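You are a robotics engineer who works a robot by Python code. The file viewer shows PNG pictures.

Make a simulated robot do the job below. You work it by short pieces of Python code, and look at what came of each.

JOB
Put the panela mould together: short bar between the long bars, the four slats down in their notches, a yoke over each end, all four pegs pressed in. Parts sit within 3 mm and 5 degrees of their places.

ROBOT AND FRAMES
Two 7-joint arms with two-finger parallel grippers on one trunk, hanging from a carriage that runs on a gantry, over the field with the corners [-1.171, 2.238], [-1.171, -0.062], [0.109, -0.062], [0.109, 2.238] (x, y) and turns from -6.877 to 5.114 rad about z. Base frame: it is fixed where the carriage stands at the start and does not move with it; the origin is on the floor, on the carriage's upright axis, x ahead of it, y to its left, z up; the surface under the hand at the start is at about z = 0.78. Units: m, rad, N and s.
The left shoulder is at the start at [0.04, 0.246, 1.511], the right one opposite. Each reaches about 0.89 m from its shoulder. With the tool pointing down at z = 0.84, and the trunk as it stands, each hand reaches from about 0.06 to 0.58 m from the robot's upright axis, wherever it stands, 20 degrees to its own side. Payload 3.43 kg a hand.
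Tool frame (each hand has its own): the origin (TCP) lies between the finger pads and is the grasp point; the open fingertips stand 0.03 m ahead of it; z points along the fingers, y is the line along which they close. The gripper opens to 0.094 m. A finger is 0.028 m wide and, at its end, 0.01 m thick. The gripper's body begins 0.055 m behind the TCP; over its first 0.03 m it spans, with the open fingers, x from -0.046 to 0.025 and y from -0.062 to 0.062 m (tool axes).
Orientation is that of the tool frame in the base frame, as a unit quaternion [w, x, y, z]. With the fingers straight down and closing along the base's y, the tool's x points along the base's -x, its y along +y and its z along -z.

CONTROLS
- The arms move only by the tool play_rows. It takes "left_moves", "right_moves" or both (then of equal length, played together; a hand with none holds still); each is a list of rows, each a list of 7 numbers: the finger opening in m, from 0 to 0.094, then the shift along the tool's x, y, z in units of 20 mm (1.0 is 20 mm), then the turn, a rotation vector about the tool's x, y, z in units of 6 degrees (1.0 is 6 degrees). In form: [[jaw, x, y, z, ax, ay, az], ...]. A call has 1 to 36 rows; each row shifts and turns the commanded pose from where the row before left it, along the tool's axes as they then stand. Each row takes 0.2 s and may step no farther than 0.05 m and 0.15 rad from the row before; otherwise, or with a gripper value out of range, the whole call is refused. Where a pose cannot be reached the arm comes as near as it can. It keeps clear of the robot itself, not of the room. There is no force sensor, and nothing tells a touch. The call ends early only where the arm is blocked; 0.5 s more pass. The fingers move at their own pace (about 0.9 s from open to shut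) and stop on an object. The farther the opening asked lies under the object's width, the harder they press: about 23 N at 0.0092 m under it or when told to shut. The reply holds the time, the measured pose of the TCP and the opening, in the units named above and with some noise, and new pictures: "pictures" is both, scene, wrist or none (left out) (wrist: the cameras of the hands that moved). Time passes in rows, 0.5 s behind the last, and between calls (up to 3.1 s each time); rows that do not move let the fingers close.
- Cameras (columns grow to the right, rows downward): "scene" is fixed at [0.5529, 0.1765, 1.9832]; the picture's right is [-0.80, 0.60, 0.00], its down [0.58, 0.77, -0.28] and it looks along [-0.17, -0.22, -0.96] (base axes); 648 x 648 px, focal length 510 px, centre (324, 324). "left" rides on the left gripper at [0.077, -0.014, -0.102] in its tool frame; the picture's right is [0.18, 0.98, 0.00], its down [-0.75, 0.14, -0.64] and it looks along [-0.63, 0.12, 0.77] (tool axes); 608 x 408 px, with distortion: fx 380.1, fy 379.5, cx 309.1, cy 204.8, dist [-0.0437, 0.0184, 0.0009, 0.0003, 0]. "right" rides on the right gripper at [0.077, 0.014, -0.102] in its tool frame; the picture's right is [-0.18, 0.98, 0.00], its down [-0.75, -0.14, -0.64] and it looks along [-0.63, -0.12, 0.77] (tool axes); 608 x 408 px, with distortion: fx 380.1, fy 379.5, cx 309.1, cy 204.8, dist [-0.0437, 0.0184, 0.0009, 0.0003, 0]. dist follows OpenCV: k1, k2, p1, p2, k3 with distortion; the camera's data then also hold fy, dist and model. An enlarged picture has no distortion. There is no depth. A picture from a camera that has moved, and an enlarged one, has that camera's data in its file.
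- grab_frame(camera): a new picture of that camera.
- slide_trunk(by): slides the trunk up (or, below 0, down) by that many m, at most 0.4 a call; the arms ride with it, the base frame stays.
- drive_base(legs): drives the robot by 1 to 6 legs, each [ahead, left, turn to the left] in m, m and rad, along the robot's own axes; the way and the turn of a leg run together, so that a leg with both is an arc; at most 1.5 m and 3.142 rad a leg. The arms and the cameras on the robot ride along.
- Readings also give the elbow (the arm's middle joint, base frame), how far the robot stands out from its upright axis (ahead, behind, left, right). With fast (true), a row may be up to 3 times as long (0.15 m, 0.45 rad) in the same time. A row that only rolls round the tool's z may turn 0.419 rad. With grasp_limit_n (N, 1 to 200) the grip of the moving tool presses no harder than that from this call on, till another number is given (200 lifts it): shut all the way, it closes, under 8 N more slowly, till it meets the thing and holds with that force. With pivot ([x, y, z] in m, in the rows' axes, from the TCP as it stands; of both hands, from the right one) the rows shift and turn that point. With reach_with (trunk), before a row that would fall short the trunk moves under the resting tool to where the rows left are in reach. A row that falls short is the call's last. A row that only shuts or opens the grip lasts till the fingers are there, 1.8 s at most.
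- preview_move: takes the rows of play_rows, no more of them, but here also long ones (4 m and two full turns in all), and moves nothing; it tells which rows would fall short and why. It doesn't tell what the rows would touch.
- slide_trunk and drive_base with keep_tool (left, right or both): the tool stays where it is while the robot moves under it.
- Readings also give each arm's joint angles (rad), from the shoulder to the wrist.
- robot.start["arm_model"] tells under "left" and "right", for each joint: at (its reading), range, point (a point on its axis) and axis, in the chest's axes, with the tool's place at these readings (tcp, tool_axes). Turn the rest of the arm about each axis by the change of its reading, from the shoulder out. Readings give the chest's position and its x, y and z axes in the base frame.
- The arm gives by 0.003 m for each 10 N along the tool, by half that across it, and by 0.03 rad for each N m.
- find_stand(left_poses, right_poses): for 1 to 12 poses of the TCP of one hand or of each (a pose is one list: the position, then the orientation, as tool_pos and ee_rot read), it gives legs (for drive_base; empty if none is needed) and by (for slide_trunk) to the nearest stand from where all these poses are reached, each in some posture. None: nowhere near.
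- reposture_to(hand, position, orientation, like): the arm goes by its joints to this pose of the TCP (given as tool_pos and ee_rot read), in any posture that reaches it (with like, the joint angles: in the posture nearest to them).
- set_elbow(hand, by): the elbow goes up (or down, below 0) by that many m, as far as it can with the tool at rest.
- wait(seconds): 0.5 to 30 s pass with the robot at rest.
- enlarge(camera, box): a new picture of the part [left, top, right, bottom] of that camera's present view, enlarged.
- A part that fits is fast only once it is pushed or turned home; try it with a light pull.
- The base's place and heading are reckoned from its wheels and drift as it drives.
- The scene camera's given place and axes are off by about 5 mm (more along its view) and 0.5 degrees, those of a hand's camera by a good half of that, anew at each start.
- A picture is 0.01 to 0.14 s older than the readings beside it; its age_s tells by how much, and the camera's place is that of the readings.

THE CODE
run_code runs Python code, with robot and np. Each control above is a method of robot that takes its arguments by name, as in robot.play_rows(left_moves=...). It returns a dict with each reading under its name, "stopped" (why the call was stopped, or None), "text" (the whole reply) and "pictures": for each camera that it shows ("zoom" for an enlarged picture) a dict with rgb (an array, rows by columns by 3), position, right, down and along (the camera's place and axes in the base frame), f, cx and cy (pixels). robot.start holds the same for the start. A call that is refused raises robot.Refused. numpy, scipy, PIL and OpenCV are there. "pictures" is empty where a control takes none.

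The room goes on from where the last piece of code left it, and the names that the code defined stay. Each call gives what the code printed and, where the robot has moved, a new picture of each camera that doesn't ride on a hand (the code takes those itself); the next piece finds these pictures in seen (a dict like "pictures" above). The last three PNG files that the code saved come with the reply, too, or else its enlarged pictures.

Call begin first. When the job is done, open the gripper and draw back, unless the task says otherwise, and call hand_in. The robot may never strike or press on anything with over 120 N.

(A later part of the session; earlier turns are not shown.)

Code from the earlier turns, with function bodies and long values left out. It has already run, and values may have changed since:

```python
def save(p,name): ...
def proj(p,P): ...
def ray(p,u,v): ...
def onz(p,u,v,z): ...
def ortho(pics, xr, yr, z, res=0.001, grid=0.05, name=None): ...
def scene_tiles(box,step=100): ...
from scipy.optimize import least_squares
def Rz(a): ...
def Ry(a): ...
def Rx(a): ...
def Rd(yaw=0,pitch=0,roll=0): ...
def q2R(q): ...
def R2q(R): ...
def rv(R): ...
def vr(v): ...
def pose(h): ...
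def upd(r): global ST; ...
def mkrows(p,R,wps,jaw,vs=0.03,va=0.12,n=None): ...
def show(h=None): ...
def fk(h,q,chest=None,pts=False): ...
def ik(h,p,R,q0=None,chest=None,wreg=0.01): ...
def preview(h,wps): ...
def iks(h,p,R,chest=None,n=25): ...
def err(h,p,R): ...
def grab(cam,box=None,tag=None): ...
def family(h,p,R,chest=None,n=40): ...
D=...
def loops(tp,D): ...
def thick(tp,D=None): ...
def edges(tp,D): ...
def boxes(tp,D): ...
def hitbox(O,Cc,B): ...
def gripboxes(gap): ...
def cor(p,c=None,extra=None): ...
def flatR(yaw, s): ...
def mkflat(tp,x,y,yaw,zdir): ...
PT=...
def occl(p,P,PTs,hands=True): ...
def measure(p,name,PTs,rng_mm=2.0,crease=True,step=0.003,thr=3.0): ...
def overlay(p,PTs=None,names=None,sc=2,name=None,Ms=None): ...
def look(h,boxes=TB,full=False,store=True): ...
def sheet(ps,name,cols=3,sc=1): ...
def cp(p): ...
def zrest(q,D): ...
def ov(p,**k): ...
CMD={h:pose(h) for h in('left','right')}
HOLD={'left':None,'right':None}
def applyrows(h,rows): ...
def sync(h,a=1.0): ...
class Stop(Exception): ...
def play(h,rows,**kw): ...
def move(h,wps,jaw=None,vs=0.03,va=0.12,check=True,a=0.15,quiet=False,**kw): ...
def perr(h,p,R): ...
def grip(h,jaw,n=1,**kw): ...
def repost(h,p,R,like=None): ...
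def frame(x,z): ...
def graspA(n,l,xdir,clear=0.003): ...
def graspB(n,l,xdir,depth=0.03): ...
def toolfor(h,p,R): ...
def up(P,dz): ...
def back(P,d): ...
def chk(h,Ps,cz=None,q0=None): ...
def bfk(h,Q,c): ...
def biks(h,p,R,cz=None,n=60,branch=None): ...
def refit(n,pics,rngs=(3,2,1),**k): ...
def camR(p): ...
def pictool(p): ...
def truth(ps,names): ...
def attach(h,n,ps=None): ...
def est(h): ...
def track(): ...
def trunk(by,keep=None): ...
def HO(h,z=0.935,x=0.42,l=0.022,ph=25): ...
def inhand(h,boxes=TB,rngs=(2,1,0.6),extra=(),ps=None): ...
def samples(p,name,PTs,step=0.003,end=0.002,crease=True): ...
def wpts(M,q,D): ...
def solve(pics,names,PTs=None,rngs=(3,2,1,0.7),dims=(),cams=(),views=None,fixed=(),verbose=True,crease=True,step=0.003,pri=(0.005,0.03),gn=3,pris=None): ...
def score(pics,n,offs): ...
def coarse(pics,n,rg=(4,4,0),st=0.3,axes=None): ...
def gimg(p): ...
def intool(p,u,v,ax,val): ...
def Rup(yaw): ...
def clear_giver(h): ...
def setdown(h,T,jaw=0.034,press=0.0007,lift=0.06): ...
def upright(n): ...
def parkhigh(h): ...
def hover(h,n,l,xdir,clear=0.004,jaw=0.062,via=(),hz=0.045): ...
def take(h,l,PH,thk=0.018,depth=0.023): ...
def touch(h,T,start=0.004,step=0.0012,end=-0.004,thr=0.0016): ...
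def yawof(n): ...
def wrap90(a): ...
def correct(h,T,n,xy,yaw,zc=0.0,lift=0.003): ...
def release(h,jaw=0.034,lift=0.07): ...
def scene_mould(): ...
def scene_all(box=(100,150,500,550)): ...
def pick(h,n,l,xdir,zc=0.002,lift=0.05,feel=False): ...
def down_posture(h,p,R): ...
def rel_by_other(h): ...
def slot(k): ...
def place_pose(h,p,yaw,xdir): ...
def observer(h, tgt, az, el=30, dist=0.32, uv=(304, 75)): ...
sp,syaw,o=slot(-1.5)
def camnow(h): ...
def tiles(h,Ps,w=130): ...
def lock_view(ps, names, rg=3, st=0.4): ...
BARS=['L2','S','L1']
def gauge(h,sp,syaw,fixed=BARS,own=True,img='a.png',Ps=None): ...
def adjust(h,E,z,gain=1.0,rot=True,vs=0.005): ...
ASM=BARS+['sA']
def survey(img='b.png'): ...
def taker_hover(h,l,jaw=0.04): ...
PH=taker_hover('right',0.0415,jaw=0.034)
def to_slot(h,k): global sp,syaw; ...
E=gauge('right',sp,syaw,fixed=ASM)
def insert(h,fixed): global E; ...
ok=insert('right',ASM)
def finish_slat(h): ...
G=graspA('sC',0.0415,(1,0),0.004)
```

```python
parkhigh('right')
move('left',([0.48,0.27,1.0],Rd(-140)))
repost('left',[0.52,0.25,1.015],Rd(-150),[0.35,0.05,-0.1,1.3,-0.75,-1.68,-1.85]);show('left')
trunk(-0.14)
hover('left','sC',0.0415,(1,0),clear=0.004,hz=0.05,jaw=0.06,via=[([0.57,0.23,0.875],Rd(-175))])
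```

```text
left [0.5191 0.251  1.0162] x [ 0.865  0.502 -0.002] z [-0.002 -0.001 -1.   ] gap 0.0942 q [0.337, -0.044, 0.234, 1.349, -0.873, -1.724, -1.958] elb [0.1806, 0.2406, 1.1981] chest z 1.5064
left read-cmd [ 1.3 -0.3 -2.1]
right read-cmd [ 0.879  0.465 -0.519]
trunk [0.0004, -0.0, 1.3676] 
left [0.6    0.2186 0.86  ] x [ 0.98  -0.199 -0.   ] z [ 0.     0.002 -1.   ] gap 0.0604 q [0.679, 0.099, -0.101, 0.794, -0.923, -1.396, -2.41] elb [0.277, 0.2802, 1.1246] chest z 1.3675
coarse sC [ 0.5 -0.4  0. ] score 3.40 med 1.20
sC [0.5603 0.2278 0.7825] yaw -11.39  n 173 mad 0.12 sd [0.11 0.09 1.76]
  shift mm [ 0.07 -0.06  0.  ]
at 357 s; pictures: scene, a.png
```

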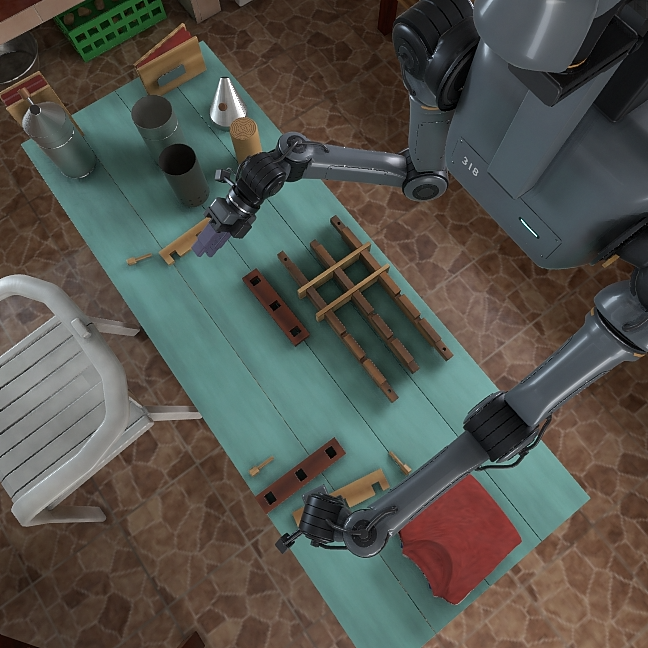

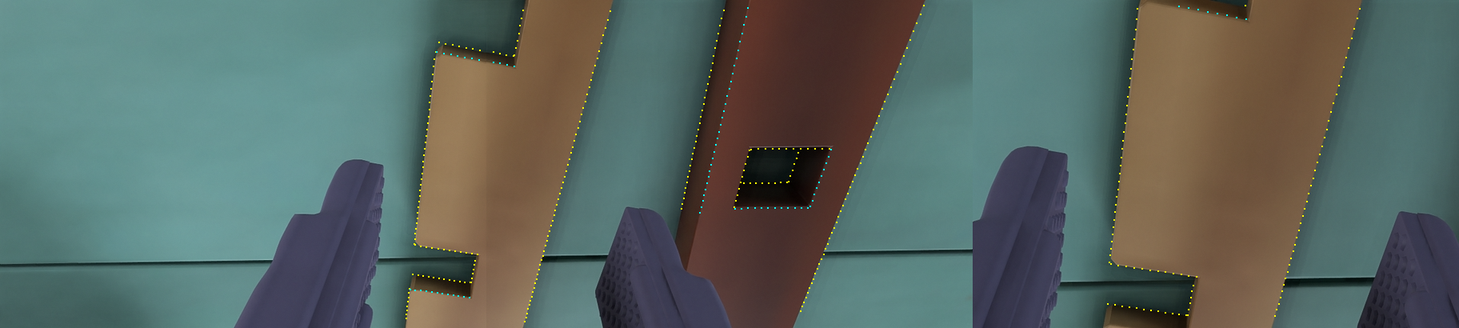

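```python
ps=pick('left','sC',0.0415,(1,0),zc=0.002,feel=True)
trunk(0.14)
A1,A2=HO('left',l=0.0415)
move('left',[([0.50,0.13,0.96],Rd(-150)),A1],va=0.10);move('left',A2,va=0.10);show('left')
PH=taker_hover('right',0.0415,jaw=0.034)
```

```text
coarse sC [-1.1  0.5  0. ] score 2.87 med 0.95
touch [(3.0, -1.0), (2.0, -0.9), (1.0, -0.3), (0.0, 0.7), (-1.0, 1.7), (-2.0, 2.7)]
at grasp (array([ 0.4721, -1.1563, -1.5   ]), array([ 0.    ,  0.    , -1.4932]))
gap 0.0442
hold left sC [-42.21  -0.33  28.77] [[1.0, 0.0018, 0.0015], [-0.0015, -0.0022, 1.0], [0.0018, -1.0, -0.0022]]
coarse sC [-2.  0. -0.] score 2.66 med 0.69
hold left sC [-44.21   0.4   27.  ] [[1.0, 0.0018, 0.0015], [-0.0015, -0.0022, 1.0], [0.0018, -1.0, -0.0022]]
sC [0.5586 0.2266 0.8306] yaw -11.61 tilt X 0.02 Y 89.94 n 79 mad 0.02 sd [0.18 0.36 0.65 9.21 7.82 4.75]
  shift mm [-0.55  0.36  0.16]
hold left sC [-44.81   0.16  26.84] [[1.0, 0.0023, -0.0021], [0.0021, -0.003, 1.0], [0.0023, -1.0, -0.003]]
gap 0.0442
left read-cmd [ 0.288  -0.9824  0.312 ]
right read-cmd [1.0274 0.879  0.7886]
trunk [-0.0006, -0.0011, 1.5055] 
left [0.4162 0.0463 0.9356] x [0.427 0.904 0.001] z [ 0.904 -0.427  0.001] gap 0.0442 q [-0.098, 0.187, -0.799, 1.129, 0.45, 0.574, -1.253] elb [0.0294, 0.2878, 1.1741] chest z 1.506
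right [ 0.4027 -0.0441  1.0075] x [-0.43  -0.903  0.001] z [ 0.001 -0.002 -1.   ] gap 0.0346 q [0.051, -0.056, -0.452, 1.658, -0.195, -1.731, -0.482] elb [0.0882, -0.2117, 1.1712] chest z 1.5055
coarse sC [ 0.5 -0.2 -0. ] score 3.75 med 1.00
sC [ 0.4214 -0.0054  0.9346] yaw 64.51 tilt X 0.26 Y -0.15 n 124 mad 0.02 sd [0.41 0.78 0.88 4.71 2.99 1.72]
  shift mm [-0.04 -0.29 -0.51]
at 378 s; pictures: scene, a.png, b.png
```

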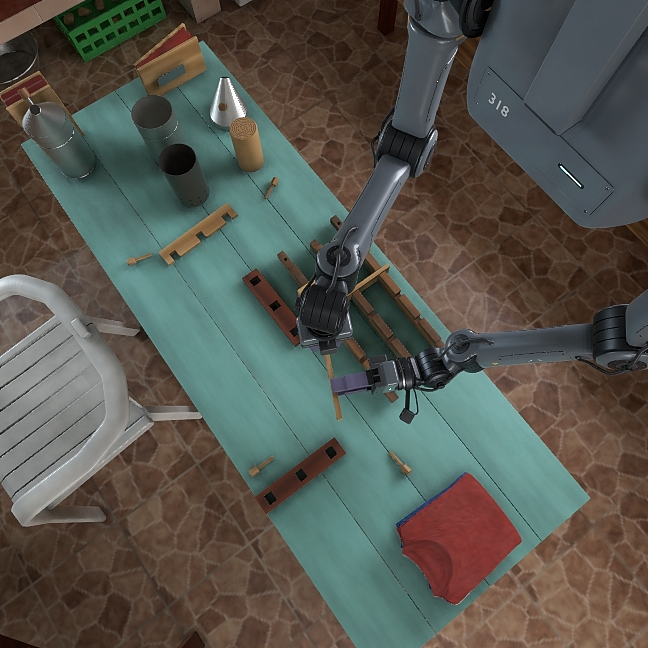

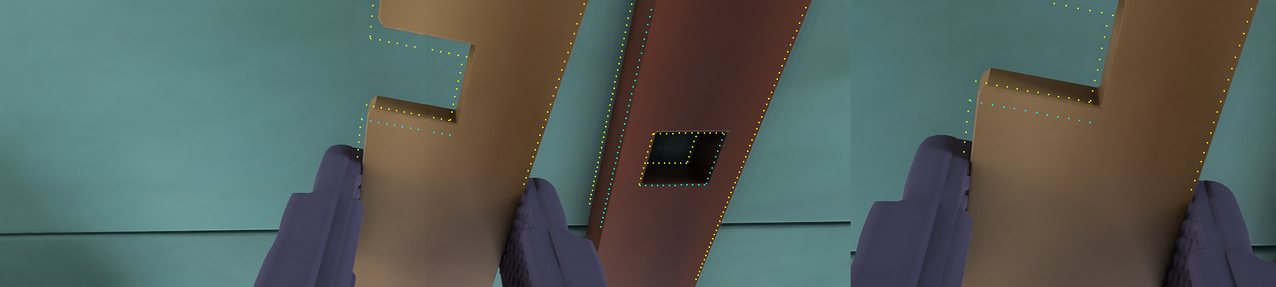

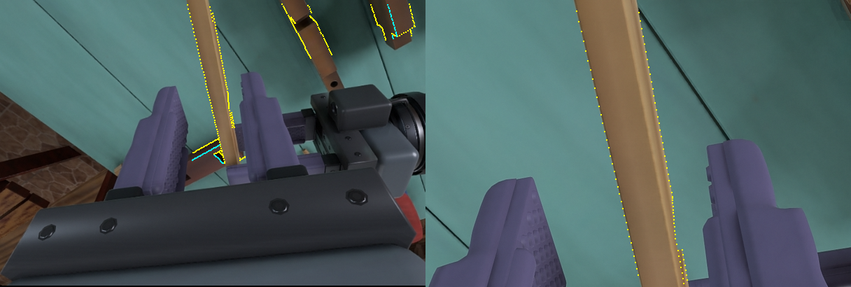

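```python
take('right',0.0415,PH,thk=0.010,depth=0.022);pr=rel_by_other('right')
to_slot('right',0.5)
FX=BARS+['sB']
E=gauge('right',sp,syaw,fixed=FX)
assert np.abs(E[0][:2]).max()<0.004 and abs(E[0][2]-0.054)<0.005
adjust('right',E,0.026,gain=0.8)
E=gauge('right',sp,syaw,fixed=FX)
ok=insert('right',FX);print(ok)
```

```text
(array([-0.3183, -1.2621,  1.8024]), array([-4.6962,  3.2637,  0.2713]))
gap 0.0092
hold right sC [-41.99  -0.25  31.32] [[-1.0, -0.0058, -0.0033], [-0.0058, 1.0, 0.0], [0.0033, 0.0001, -1.0]]
gap 0.0091
coarse sC [ 1.9 -0.2 -1.2] score 3.34 med 1.46
sC [ 0.4239 -0.0062  0.9334] yaw 64.39 tilt X 0.18 Y 0.36 n 184 mad 0.07 sd [ 0.25  0.37  0.09  6.22 12.78  6.92]
  shift mm [ 0.71 -0.61  0.15]
rel by other cam [-42.3317  -2.7101  32.3679] [[-1.0, -0.0051, -0.003], [-0.0051, 1.0, -0.0077], [0.003, -0.0077, -1.0]]
[ 0.2449 -0.064   0.8   ] -0.15488616965003563 [0.2449 0.245  0.2447]
left [0.2715 0.2188 0.9805] x [-0.003  0.796 -0.605] z [-0.057 -0.604 -0.795] gap 0.0939 q [-0.007, 0.991, -0.644, 1.848, -0.979, -0.084, 0.227] elb [0.063, 0.5197, 1.3052] chest z 1.5055
right [ 0.2017 -0.0647  0.8876] x [-1.  0. -0.] z [ 0.    -0.002 -1.   ] gap 0.0091 q [-0.333, 0.209, -0.801, 1.749, 0.463, -1.347, 0.365] elb [-0.0472, -0.296, 1.181] chest z 1.5057
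left [0.2522 0.0936 0.97  ] x [-0.001  0.797 -0.604] z [-0.056 -0.603 -0.796] gap 0.0939 q [0.044, 0.735, -0.778, 1.881, -0.956, -0.374, 0.302] elb [0.0698, 0.4622, 1.2426] chest z 1.5057
view left [ 0.7 -0.1 -1.1 -2.2 -0.5 -1.8] score 2.40
view right [-0.9  0.   1.1 -0.7  0.7  0.6] score 2.49
coarse sC [ 1.5 -0.  -0.3] score 2.59 med 0.76
offset mm [ 1.01 -0.06 53.77] yaw err 0.08 pitch -0.16 roll -0.05
read-cmd (array([-0.0017, -0.7614, -0.7161]), array([-2.6306,  2.21  ,  3.588 ]))
view left [ 0.5  0.2 -1.  -1.  -0.  -0.9] score 2.19
view right [ 0.9 -1.1  1.2 -1.4  1.   0.8] score 1.78
coarse sC [1.5 0.  0. ] score 2.37 med 0.72
offset mm [ 0.03  0.46 24.76] yaw err 0.11 pitch -0.12 roll 0.03
read-cmd (array([-0.3907, -0.1784,  0.0421]), array([-2.6306,  2.21  ,  3.588 ]))
view left [ 1.   0.4 -0.8  0.  -1.1 -3.2] score 2.60
coarse sC [ 1.2 -0.  -1.5] score 2.34 med 0.69
offset mm [ 0.2  -0.27 14.91] yaw err 0.11 pitch -0.19 roll 0.22
read-cmd (array([ 1.1093, -0.0784,  0.6526]), array([-2.6342,  0.21  ,  3.5873]))
view left [ 1.3  0.3 -0.8  0.1 -1.5 -5.3] score 2.38
coarse sC [ 0.6 -0.  -1.5] score 2.28 med 0.84
offset mm [ 0.36 -0.12 -0.36] yaw err 0.07 pitch -0.11 roll 0.10
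True
at 397 s; pictures: scene, a.png
```

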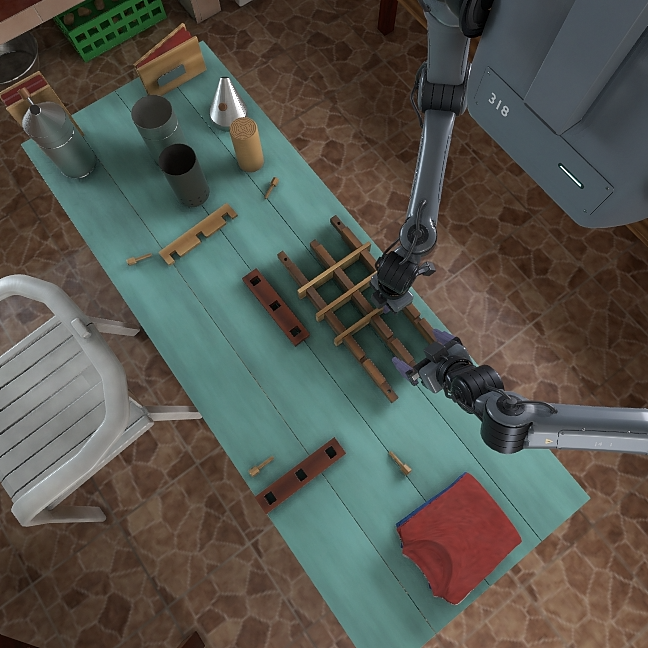

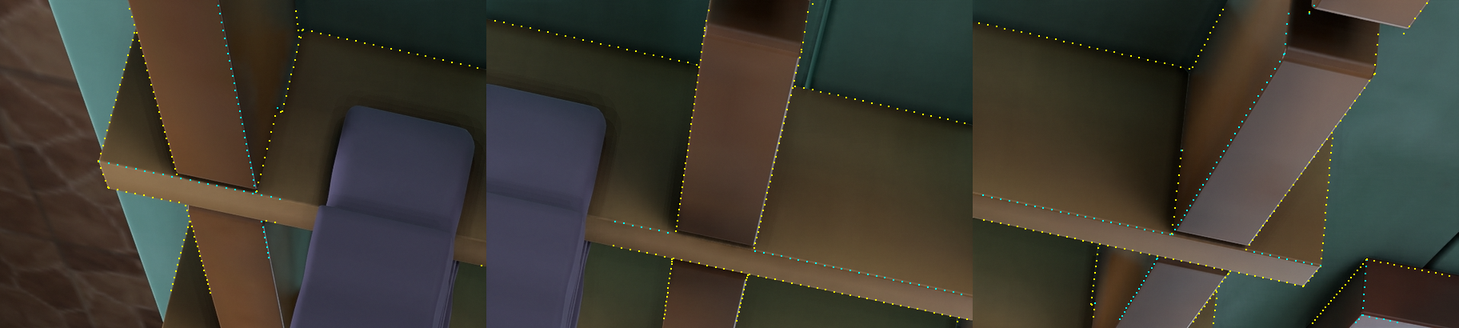

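```python
finish_slat('right')
move('right',([0.42,-0.25,0.96],Rd(65)))
z=grab('scene',[110,60,300,250]);save(z,'a.png');ZZ=cor(z)
move('right',([0.44,-0.36,0.97],Rd(-70)))
b=grab('right');BB=cor(b);sheet([b],'c.png',1,1.5)
```

```text
left [0.361  0.3305 0.959 ] x [ 0.341  0.94  -0.   ] z [-0.003  0.    -1.   ] gap 0.0939 q [0.375, 0.918, -0.857, 1.667, -1.244, -0.634, 0.038] elb [0.1379, 0.5021, 1.3041] chest z 1.5057
right [ 0.3998 -0.3293  0.9715] x [-0.419 -0.908 -0.001] z [-0.001  0.002 -1.   ] gap 0.024 q [-0.045, -0.047, 0.34, 1.698, -0.412, -1.648, -1.072] elb [0.0554, -0.2367, 1.1651] chest z 1.5057
L2 [ 0.1621 -0.1012  0.8   ] yaw 89.93  n 737 mad 0.05 sd [0.04 0.11 0.27]
S [ 0.2449 -0.1015  0.8   ] yaw 89.83  n 865 mad 0.09 sd [0.04 0.1  0.3 ]
L1 [ 0.328  -0.1016  0.8   ] yaw 89.93  n 497 mad 0.11 sd [0.04 0.14 0.31]
sA [ 0.2445 -0.2139  0.8   ] yaw -0.28  n 379 mad 0.06 sd [0.15 0.05 0.95]
sB [ 0.2446 -0.1391  0.8   ] yaw -0.12  n 439 mad 0.06 sd [0.13 0.05 0.76]
sC [ 0.2455 -0.0638  0.8   ] yaw -0.12  n 414 mad 0.06 sd [0.15 0.05 0.78]
at 410 s; pictures: scene, b.png, a.png, c.png
```

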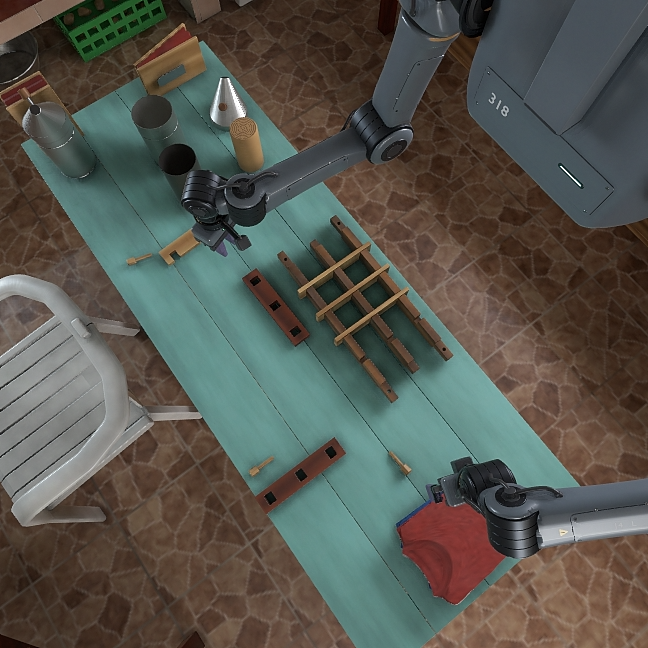

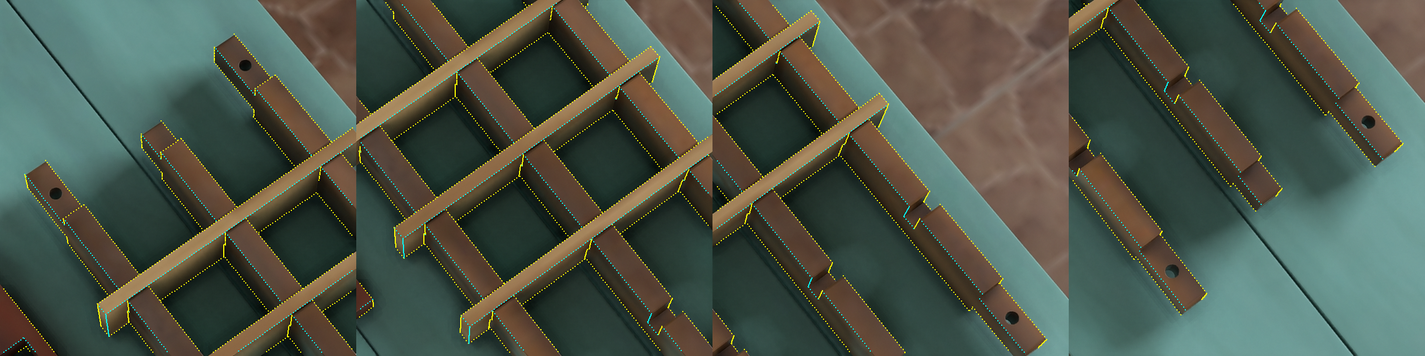

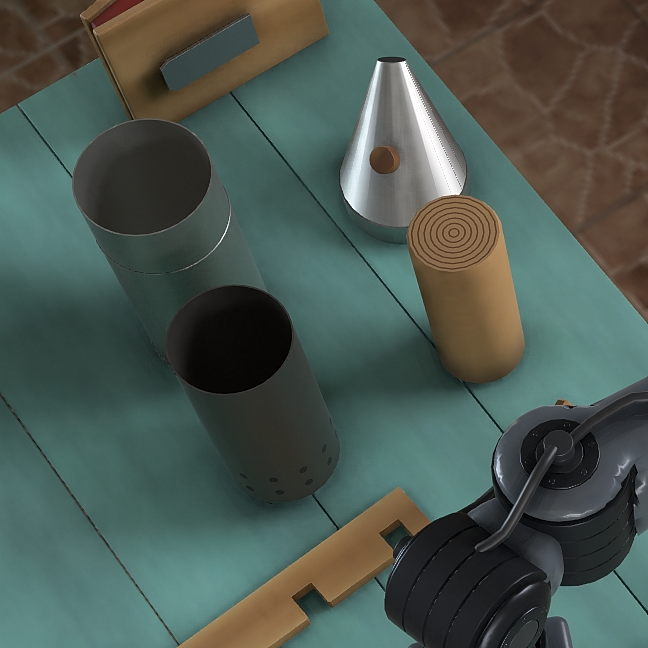

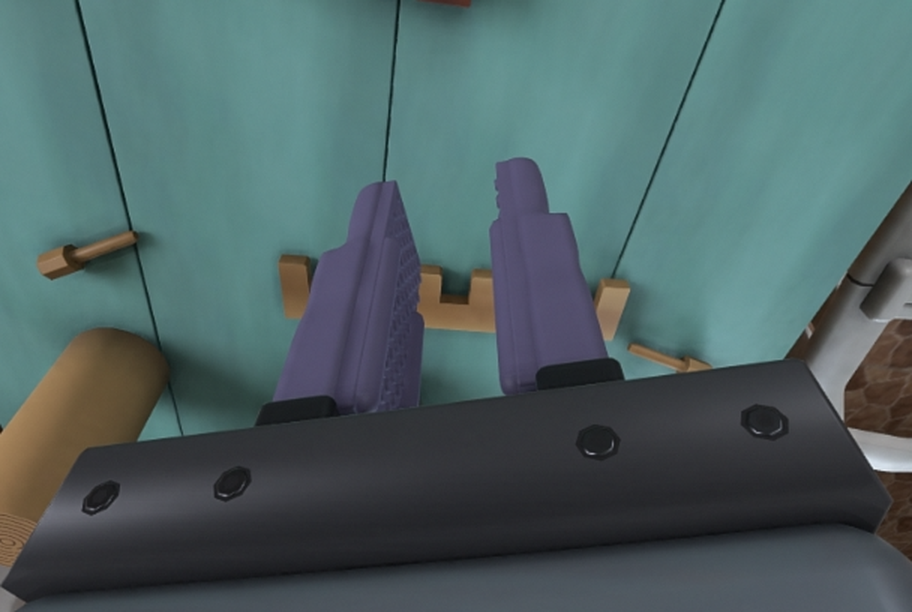

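```python
def fitcyl(q,top,bot):
    def f(x):
        r=[np.linalg.norm(onz(q,u,v,x[3])[:2]-x[:2])-x[2] for u,v in top]+[np.linalg.norm(onz(q,u,v,0.7775)[:2]-x[:2])-x[2] for u,v in bot]
        return np.array(r)
    s=least_squares(f,np.r_[onz(q,*np.mean(top,0),0.9)[:2],0.04,0.9]);return s.x,np.abs(s.fun).max()
print('tin',fitcyl(ZZ,[(236,285),(293,335),(222,393),(166,345),(185,302),(276,374)],[(340,455),(325,487),(280,505),(245,494)]))
print('wood',fitcyl(ZZ,[(456,195),(502,233),(453,271),(407,233)],[(524,348),(510,374),(478,384),(448,372)]))
```

```text
tin (array([ 0.4074, -0.6252,  0.0444,  0.93  ]), np.float64(0.0008336209272022319))
wood (array([ 0.229 , -0.6114,  0.0334,  0.9181]), np.float64(0.001211497529134957))
at 410 s; pictures: none, as the robot has not moved
```

```python
move('left',([0.38,0.33,1.03],Rd(-100)))
move('right',([0.46,-0.40,0.99],Rd(0)));show('right')
trunk(-0.09)
hover('right','sD',-0.0415,(-1,0),clear=0.004,hz=0.06,jaw=0.06,via=[([0.505,-0.44,0.89],Rd(3.6))])
```

```text
right [ 0.4611 -0.4006  0.9898] x [-1.    -0.002  0.002] z [-0.002  0.004 -1.   ] gap 0.024 q [0.154, 0.056, 0.344, 1.497, 0.035, -1.665, -0.387] elb [0.1247, -0.2754, 1.1781] chest z 1.5087
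left read-cmd [ 1.393  0.051 -0.058]
right read-cmd [ 0.923 -1.258  2.314]
trunk [0.001, 0.0001, 1.418] 
right [ 0.5021 -0.5113  0.8721] x [-0.998 -0.058 -0.002] z [ 0.002  0.002 -1.   ] gap 0.0599 q [0.396, 0.216, 0.478, 1.03, 0.002, -1.477, -0.581] elb [0.1929, -0.332, 1.1255] chest z 1.418
coarse sD [0.9 0.4 0. ] score 3.51 med 1.33
sD [ 0.4619 -0.5123  0.7825] yaw 3.65  n 191 mad 0.03 sd [0.09 0.09 1.57]
  shift mm [ 0.14 -0.07  0.  ]
at 417 s; pictures: scene, a.png
```

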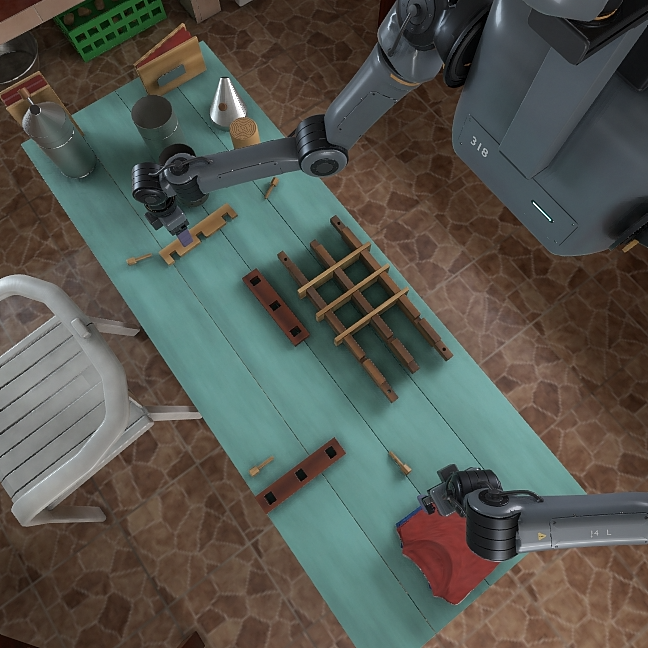

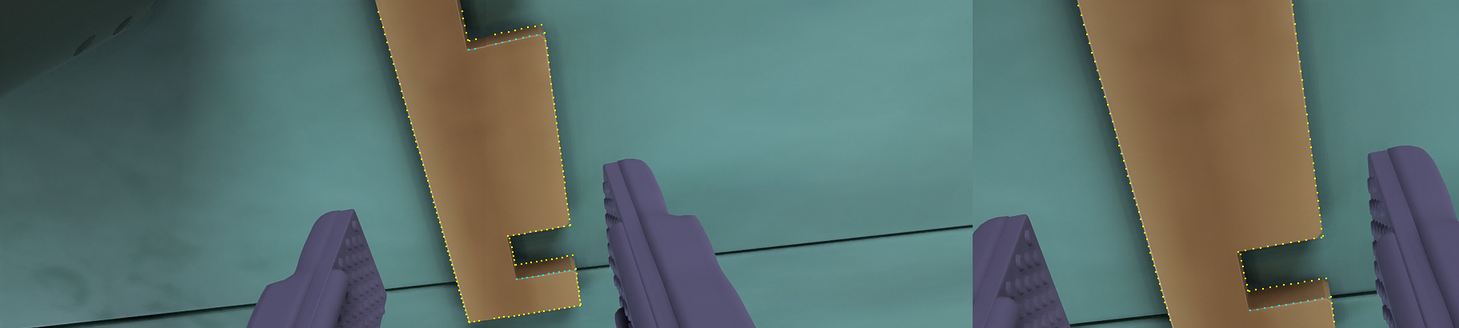

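```python
ps=pick('right','sD',-0.0415,(-1,0),zc=0.002,feel=True,lift=0.02)
p,R=CMD['right'];p2=p+[0,0.09,0]
move('right',(p2,R),vs=0.015);move('right',(p2-[0,0,0.0185],R),vs=0.004,a=0)
grip('right',0.06);HOLD['right']=None
PT['sD'].update(R=flatR(yawof('sD'),np.sign(PT['sD']['R'][2,1])),mode='flat');PT['sD']['p'][2]=zrest(PT['sD'],D)
move('right',up(CMD['right'],0.04),vs=0.015)
hover('right','sD',0.0415,(-1,0),clear=0.004,hz=0.05,jaw=0.06)
```

```text
coarse sD [ 0.4 -0.9  0. ] score 3.37 med 0.91
touch [(3.0, -2.3), (2.0, -0.5), (1.0, 0.8), (0.0, 0.2), (-1.0, 1.2), (-2.0, 2.4)]
at grasp (array([ 0.3157, -1.2073, -0.6   ]), array([ 0.0637, -1.9999,  2.3528]))
gap 0.0441
hold right sD [41.68  0.44 29.18] [[-1.0, -0.0021, 0.0024], [-0.0024, 0.0019, -1.0], [0.0021, -1.0, -0.0019]]
coarse sD [-0.8 -0.2 -0. ] score 2.69 med 1.06
hold right sD [42.48 -0.1  27.  ] [[-1.0, -0.0021, 0.0024], [-0.0024, 0.0019, -1.0], [0.0021, -1.0, -0.0019]]
sD [ 0.4608 -0.5121  0.8005] yaw 3.48 tilt X 0.03 Y 89.95 n 82 mad 0.01 sd [0.19 0.11 0.45 9.18 8.37 5.35]
  shift mm [ 0.34 -0.24 -1.12]
hold right sD [42.16 -0.36 28.11] [[-1.0, -0.0019, 0.0054], [-0.0054, 0.0019, -1.0], [0.0019, -1.0, -0.0019]]
gap 0.0438
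right [ 0.4211 -0.4249  0.8617] x [-0.998 -0.066 -0.006] z [ 0.006  0.    -1.   ] gap 0.0603 q [0.075, 0.031, 0.438, 1.489, 0.026, -1.566, -0.532] elb [0.0952, -0.2688, 1.0835] chest z 1.418
coarse sD [0.8 1.  0. ] score 3.49 med 1.20
sD [ 0.4626 -0.4223  0.7825] yaw 3.56  n 169 mad 0.04 sd [0.1  0.08 1.63]
  shift mm [ 0.09 -0.    0.  ]
at 430 s; pictures: scene, a.png
```

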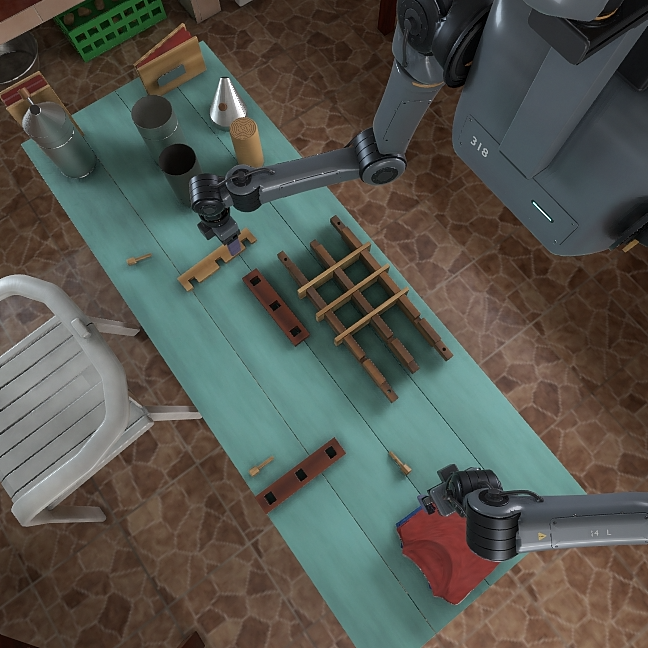

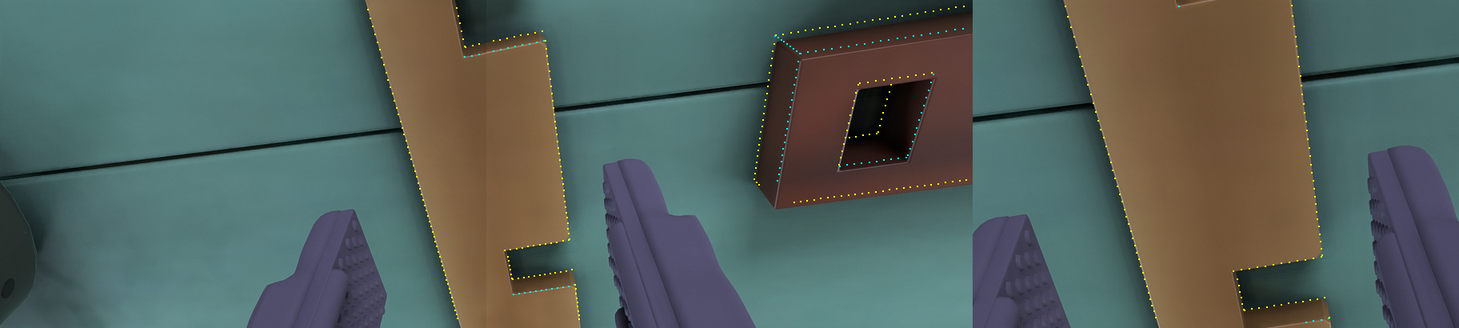

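```python
ps=pick('right','sD',0.0415,(-1,0),zc=0.002)
trunk(0.09)
move('left',([0.40,0.33,0.99],Rd(-65)))
down_posture('left',[0.40,0.33,0.975],Rd(-65))
A1,A2=HO('right',l=0.0415)
move('right',[([0.42,-0.25,0.95],Rd(30)),A1],va=0.10);move('right',A2,va=0.10);show('right')
PH=taker_hover('left',0.0415,jaw=0.034)
```

```text
coarse sD [-2.1 -0.7  0. ] score 3.40 med 0.90
at grasp (array([ 0.5536, -1.0211, -0.2   ]), array([ 2.0621, -1.9378,  3.9355]))
gap 0.044
hold right sD [-41.27   0.54  29.49] [[-1.0, -0.002, -0.0041], [0.0041, -0.0001, -1.0], [0.002, -1.0, 0.0001]]
coarse sD [-0.8 -0.1  0. ] score 2.78 med 1.03
hold right sD [-40.47  -0.1   27.  ] [[-1.0, -0.002, -0.0041], [0.0041, -0.0001, -1.0], [0.002, -1.0, 0.0001]]
sD [ 0.4613 -0.4225  0.8311] yaw 3.35 tilt X 0.13 Y 89.86 n 83 mad 0.02 sd [0.18 0.39 0.65 9.19 7.96 5.28]
  shift mm [ 0.54 -0.37 -1.25]
hold right sD [-40.99  -0.5   28.25] [[-1.0, 0.0007, -0.0013], [0.0013, 0.0, -1.0], [-0.0007, -1.0, -0.0]]
gap 0.044
left read-cmd [-1.4642  0.4306  3.9652]
right read-cmd [-0.0291 -0.1637  2.128 ]
trunk [0.0002, 0.0006, 1.5048] 
like (0.36, array([-0.07, -0.01,  0.2 ,  1.72,  0.09, -1.65, -1.42]), array([0.05, 0.25, 1.17]))
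left [0.3989 0.3292 0.9751] x [-0.425  0.905 -0.004] z [ 0.002 -0.004 -1.   ] gap 0.0939 q [-0.072, -0.016, 0.22, 1.726, 0.042, -1.651, -1.393] elb [0.0428, 0.2475, 1.1661] chest z 1.5072
right [ 0.4154 -0.0473  0.937 ] x [ 0.423 -0.906  0.002] z [ 0.906  0.423 -0.004] gap 0.044 q [0.0, 0.241, -1.047, 1.087, 0.712, 0.482, -1.042] elb [0.0556, -0.3036, 1.1719] chest z 1.5077
left [0.4065 0.0393 1.0066] x [-0.42   0.908  0.002] z [-0.004  0.    -1.   ] gap 0.034 q [0.082, -0.028, -0.552, 1.635, 0.141, -1.724, -0.726] elb [0.0955, 0.2201, 1.1752] chest z 1.5077
coarse sD [-0.1 -0.   0. ] score 3.74 med 0.93
sD [0.4236 0.0015 0.9357] yaw 114.82 tilt X -0.20 Y 0.05 n 119 mad 0.03 sd [0.41 0.81 0.89 4.74 3.   1.77]
  shift mm [-0.17  0.06 -0.4 ]
at 452 s; pictures: scene, a.png, b.png
```

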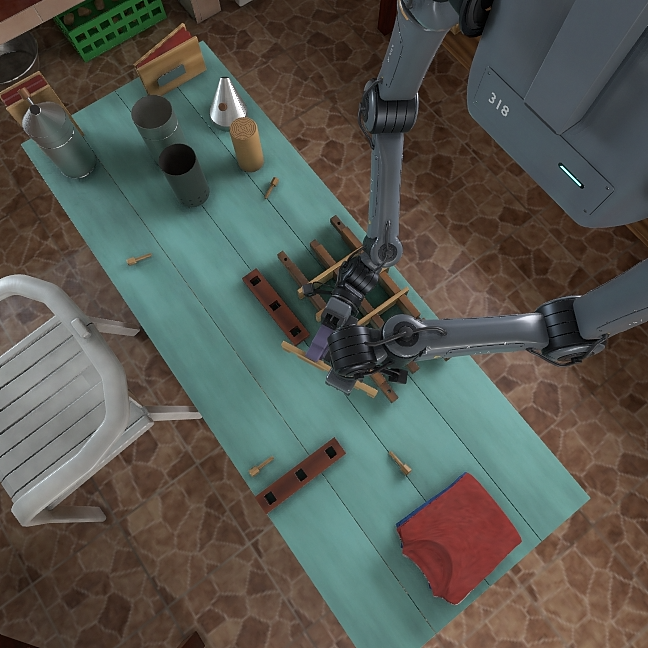

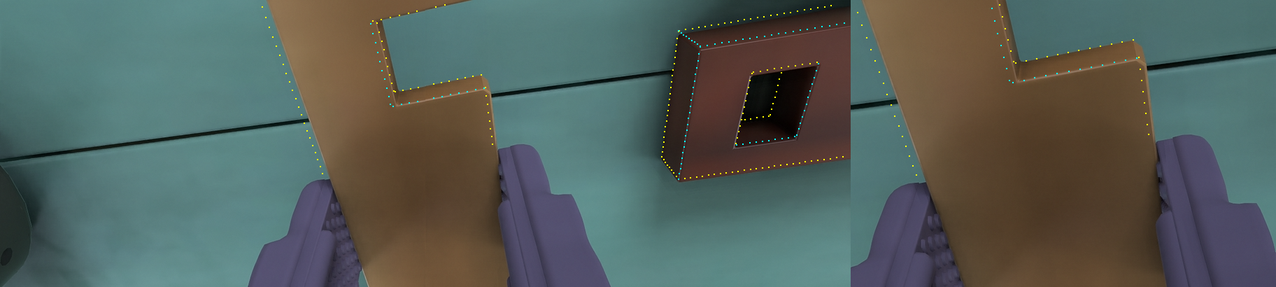

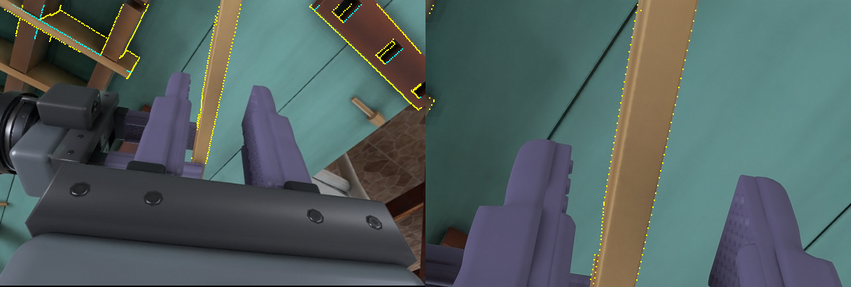

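```python
take('left',0.0415,PH,thk=0.010,depth=0.022);pr=rel_by_other('left')
to_slot('left',1.5)
FX=BARS+['sC']
E=gauge('left',sp,syaw,fixed=FX)
assert np.abs(E[0][:2]).max()<0.004 and abs(E[0][2]-0.054)<0.005
adjust('left',E,0.026,gain=0.8)
E=gauge('left',sp,syaw,fixed=FX,img='b.png')
ok=insert('left',FX);print(ok)
```

```text
(array([ 0.4594, -0.2691, -2.4238]), array([ 1.2091,  4.4623, -1.3105]))
gap 0.0095
hold left sD [-41.26   0.1   29.31] [[1.0, -0.003, 0.003], [-0.003, -1.0, -0.0036], [0.003, 0.0035, -1.0]]
gap 0.0095
coarse sD [ 2.1 -0.3  0.6] score 3.45 med 1.15
sD [0.4263 0.0018 0.9363] yaw 114.97 tilt X -0.13 Y 0.71 n 182 mad 0.06 sd [ 0.25  0.37  0.09  5.8  12.52  6.96]
  shift mm [0.52 0.6  0.12]
rel by other cam [-42.1319   2.5274  28.5818] [[1.0, -0.0037, 0.0035], [-0.0038, -1.0, 0.0069], [0.0035, -0.007, -1.0]]
[0.2452 0.011  0.8   ] -0.13970045418723062 [0.2452 0.2452 0.2451]
right [ 0.2699 -0.2202  0.9807] x [ 0.001 -0.85  -0.527] z [-0.084  0.525 -0.847] gap 0.0939 q [0.209, 1.056, -0.922, 1.89, -0.923, -0.138, 0.349] elb [0.0987, -0.5277, 1.3289] chest z 1.5074
!! move err left [0.4661 3.4575 0.096 ] 0.005717148668834688
left [0.2035 0.0146 0.8827] x [-1.     0.006  0.004] z [-0.004 -0.002 -1.   ] gap 0.0094 q [-0.276, 0.061, -0.888, 1.604, 0.752, -1.316, 0.133] elb [-0.0339, 0.2393, 1.1751] chest z 1.5067
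right [ 0.2516 -0.1307  0.9869] x [ 0.004 -0.851 -0.526] z [-0.083  0.524 -0.848] gap 0.0939 q [0.222, 0.892, -0.974, 1.976, -0.944, -0.353, 0.471] elb [0.1097, -0.4944, 1.2833] chest z 1.5067
view right [-0.4 -0.5 -0.8 -1.3  0.8 -1.7] score 1.87
view left [ 0.5  0.1  0.2 -1.8  1.   0.6] score 2.58
coarse sD [ 0.6 -0.  -1.8] score 2.88 med 0.69
offset mm [ 1.17  2.42 50.08] yaw err -0.47 pitch -0.01 roll -0.11
read-cmd (array([-0.7937,  1.0148, -1.1179]), array([ 4.4694, -1.843 , -4.1092]))
view right [-0.3 -0.6 -1.1 -0.5  0.5 -1.2] score 1.77
view left [-0.2  0.   0.4 -3.7  0.1 -1.2] score 1.84
coarse sD [ 0.6  0.  -1.8] score 2.33 med 0.70
offset mm [-0.08 -0.3  26.94] yaw err -0.01 pitch 0.29 roll 0.15
read-cmd (array([-0.0268,  0.1944, -0.2827]), array([ 4.4694, -1.843 , -4.1092]))
view right [-0.4 -0.5 -0.9 -0.3  0.5 -0.6] score 2.50
coarse sD [ 0.   0.  -2.1] score 1.98 med 0.65
offset mm [-0.36 -0.46 14.83] yaw err 0.19 pitch 0.12 roll 0.26
read-cmd (array([-0.0268,  1.4944,  0.3481]), array([ 4.4653,  0.157 , -4.1076]))
view right [-0.6 -0.4 -0.9 -0.1  0.9 -0.4] score 2.67
coarse sD [ 0.3  0.  -1.2] score 1.97 med 0.87
offset mm [-0.7  -1.37  1.39] yaw err 0.06 pitch -0.07 roll 0.49
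True
at 471 s; pictures: scene, b.png, a.png
```

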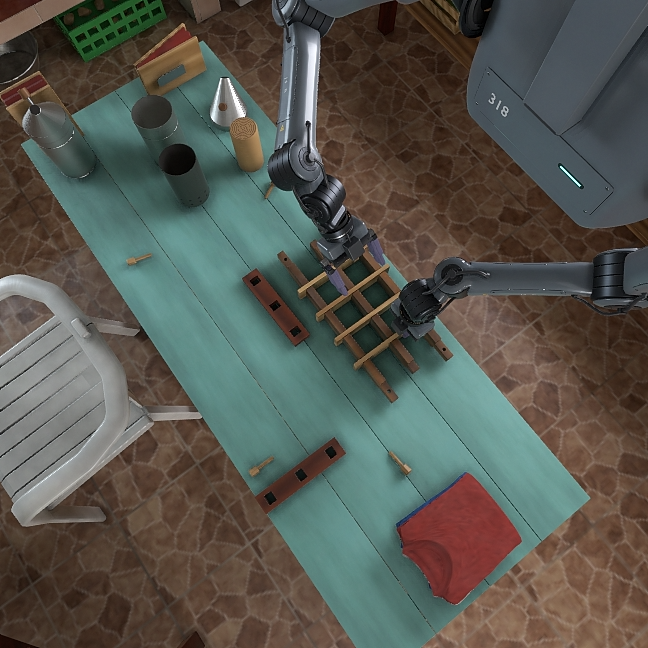

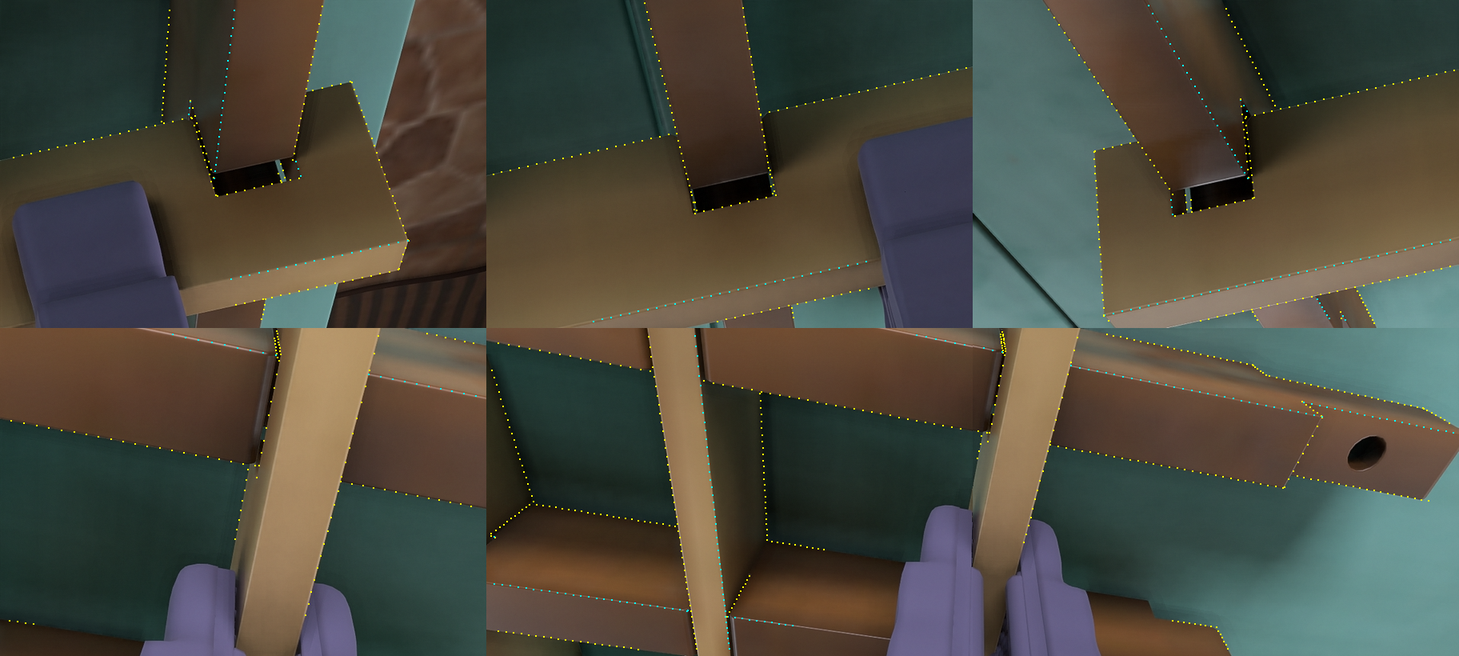

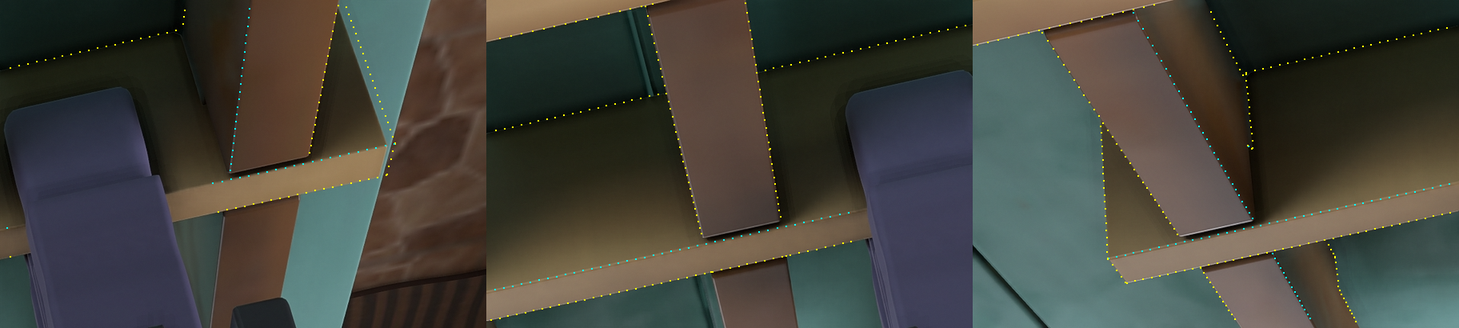

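```python
finish_slat('left')
down_posture('right',[0.42,-0.30,0.96],Rd(91))
hover('right','Y1',0.0415,(0,-1),clear=0.005,hz=0.05,jaw=0.06)
```

```text
right [ 0.3604 -0.329   0.9606] x [ 0.341 -0.94   0.001] z [-0.001 -0.002 -1.   ] gap 0.0939 q [0.497, 0.963, -1.042, 1.686, -1.178, -0.574, 0.094] elb [0.1593, -0.5089, 1.3257] chest z 1.5072
left [0.4002 0.3314 0.9697] x [-0.421  0.907  0.008] z [-0.006  0.006 -1.   ] gap 0.0245 q [-0.059, -0.019, 0.253, 1.703, -0.117, -1.646, -1.274] elb [0.0516, 0.2469, 1.1644] chest z 1.5072
L2 [ 0.1621 -0.1011  0.8   ] yaw 89.91  n 699 mad 0.05 sd [0.04 0.12 0.27]
S [ 0.2449 -0.1014  0.8   ] yaw 89.83  n 766 mad 0.08 sd [0.04 0.14 0.31]
L1 [ 0.328  -0.1015  0.8   ] yaw 89.91  n 471 mad 0.11 sd [0.04 0.18 0.32]
sA [ 0.2445 -0.2139  0.8   ] yaw -0.28  n 378 mad 0.06 sd [0.15 0.05 0.95]
sB [ 0.2447 -0.1391  0.8   ] yaw -0.13  n 437 mad 0.06 sd [0.13 0.05 0.76]
sC [ 0.2455 -0.0638  0.8   ] yaw -0.12  n 415 mad 0.06 sd [0.15 0.05 0.79]
sD [0.2453 0.0116 0.8   ] yaw -0.14  n 452 mad 0.06 sd [0.23 0.04 0.77]
like (0.4, array([-0.01,  0.02,  0.04,  1.62,  0.44, -1.61, -2.07]), array([ 0.07, -0.25,  1.17]))
right [ 0.4214 -0.2982  0.9597] x [ 0.02 -1.    0.  ] z [ 0. -0. -1.] gap 0.0939 q [-0.017, 0.012, 0.054, 1.627, 0.372, -1.613, -2.018] elb [0.0643, -0.2508, 1.1678] chest z 1.5071
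right [ 0.4168 -0.2713  0.8629] x [ 0.02 -1.    0.  ] z [ 0. -0. -1.] gap 0.06 q [0.026, -0.073, 0.099, 1.314, 0.304, -1.321, -1.983] elb [0.0806, -0.2231, 1.1661] chest z 1.5072
coarse Y1 [-0.   0.9  0. ] score 3.00 med 0.83
Y1 [ 0.4169 -0.2277  0.7865] yaw 91.35  n 200 mad 0.10 sd [0.08 0.16 1.42]
  shift mm [ 0.1 -0.1  0. ]
at 485 s; pictures: scene, b.png, a.png
```

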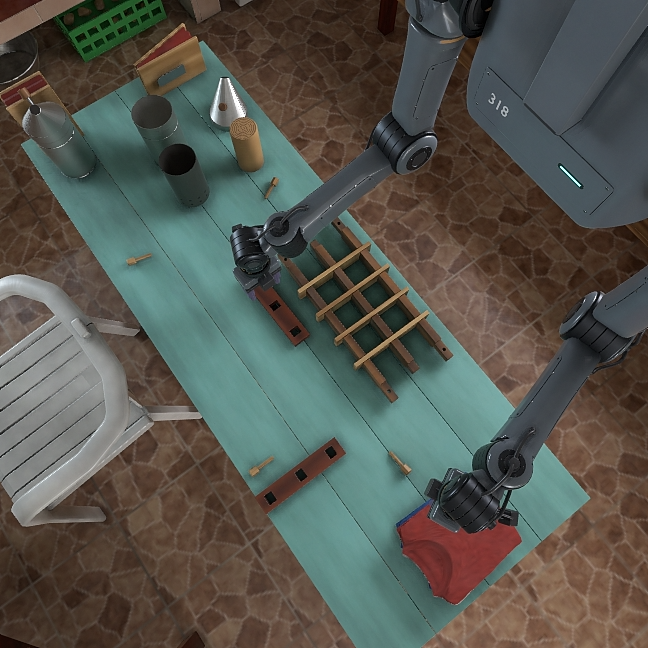

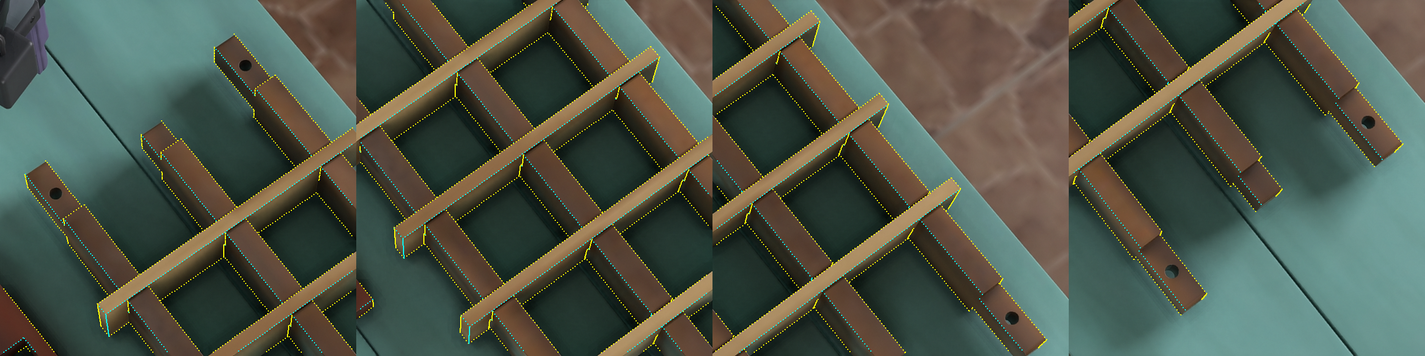

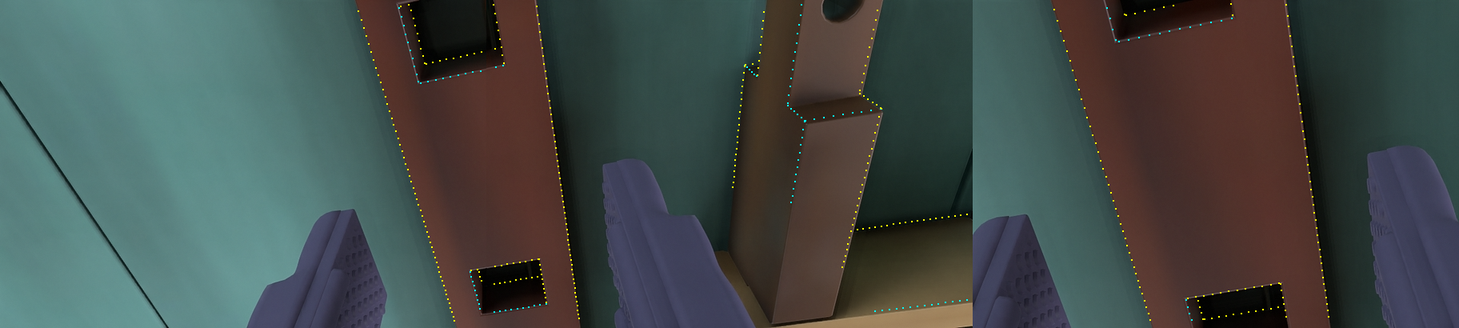

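```python
ps=pick('right','Y1',0.0415,(0,-1),zc=0.003)
A1,A2=HO('right',l=0.0415)
move('right',[up(CMD['right'],0.07),A1],va=0.10);move('right',A2,va=0.10);show('right');print(PT['Y1']['R'])
PH=taker_hover('left',0.0415,jaw=0.04)
```

```text
coarse Y1 [-0. -0.  0.] score 2.86 med 0.71
at grasp (array([-0.3879, -1.0422, -0.2   ]), array([ 0.   ,  0.   , -3.788]))
gap 0.0445
hold right Y1 [-41.9    0.05  26.44] [[-1.0, 0.0, -0.0038], [0.0038, 0.0, -1.0], [0.0, -1.0, 0.0]]
coarse Y1 [ 0.1  0.7 -0. ] score 2.50 med 1.05
hold right Y1 [-42.6  -0.1  24. ] [[-1.0, -0.0, -0.0038], [0.0038, -0.0, -1.0], [-0.0, -1.0, -0.0]]
Y1 [ 0.4157 -0.2282  0.8338] yaw 91.36 tilt X 0.32 Y 89.58 n 112 mad 0.03 sd [0.35 0.13 0.55 6.16 6.95 4.39]
  shift mm [ 0.38  0.51 -1.54]
hold right Y1 [-43.1   -0.49  25.54] [[-1.0, 0.0065, -0.003], [0.0031, 0.0044, -1.0], [-0.0064, -1.0, -0.0044]]
gap 0.0444
right [ 0.4142 -0.0489  0.9356] x [ 0.422 -0.907  0.003] z [ 0.907  0.422 -0.003] gap 0.0444 q [-0.241, -0.024, -0.248, 1.164, -0.241, 0.6, -1.798] elb [-0.0128, -0.2288, 1.1719] chest z 1.5084
[[-0.4274 -0.904  -0.0042]
 [ 0.904  -0.4274  0.0052]
 [-0.0065 -0.0016  1.    ]]
left [0.4039 0.0401 1.0061] x [-0.421  0.907  0.001] z [ 0.001  0.002 -1.   ] gap 0.0405 q [0.065, -0.035, -0.518, 1.651, 0.002, -1.724, -0.616] elb [0.0898, 0.2193, 1.1711] chest z 1.5084
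coarse Y1 [-1.4 -0.7 -0. ] score 3.56 med 0.68
Y1 [0.4187 0.001  0.9355] yaw 114.86 tilt X -0.13 Y -0.84 n 145 mad 0.05 sd [0.43 0.9  0.83 4.72 3.11 1.66]
  shift mm [-0.03 -0.14 -0.12]
at 498 s; pictures: scene, a.png, b.png
```

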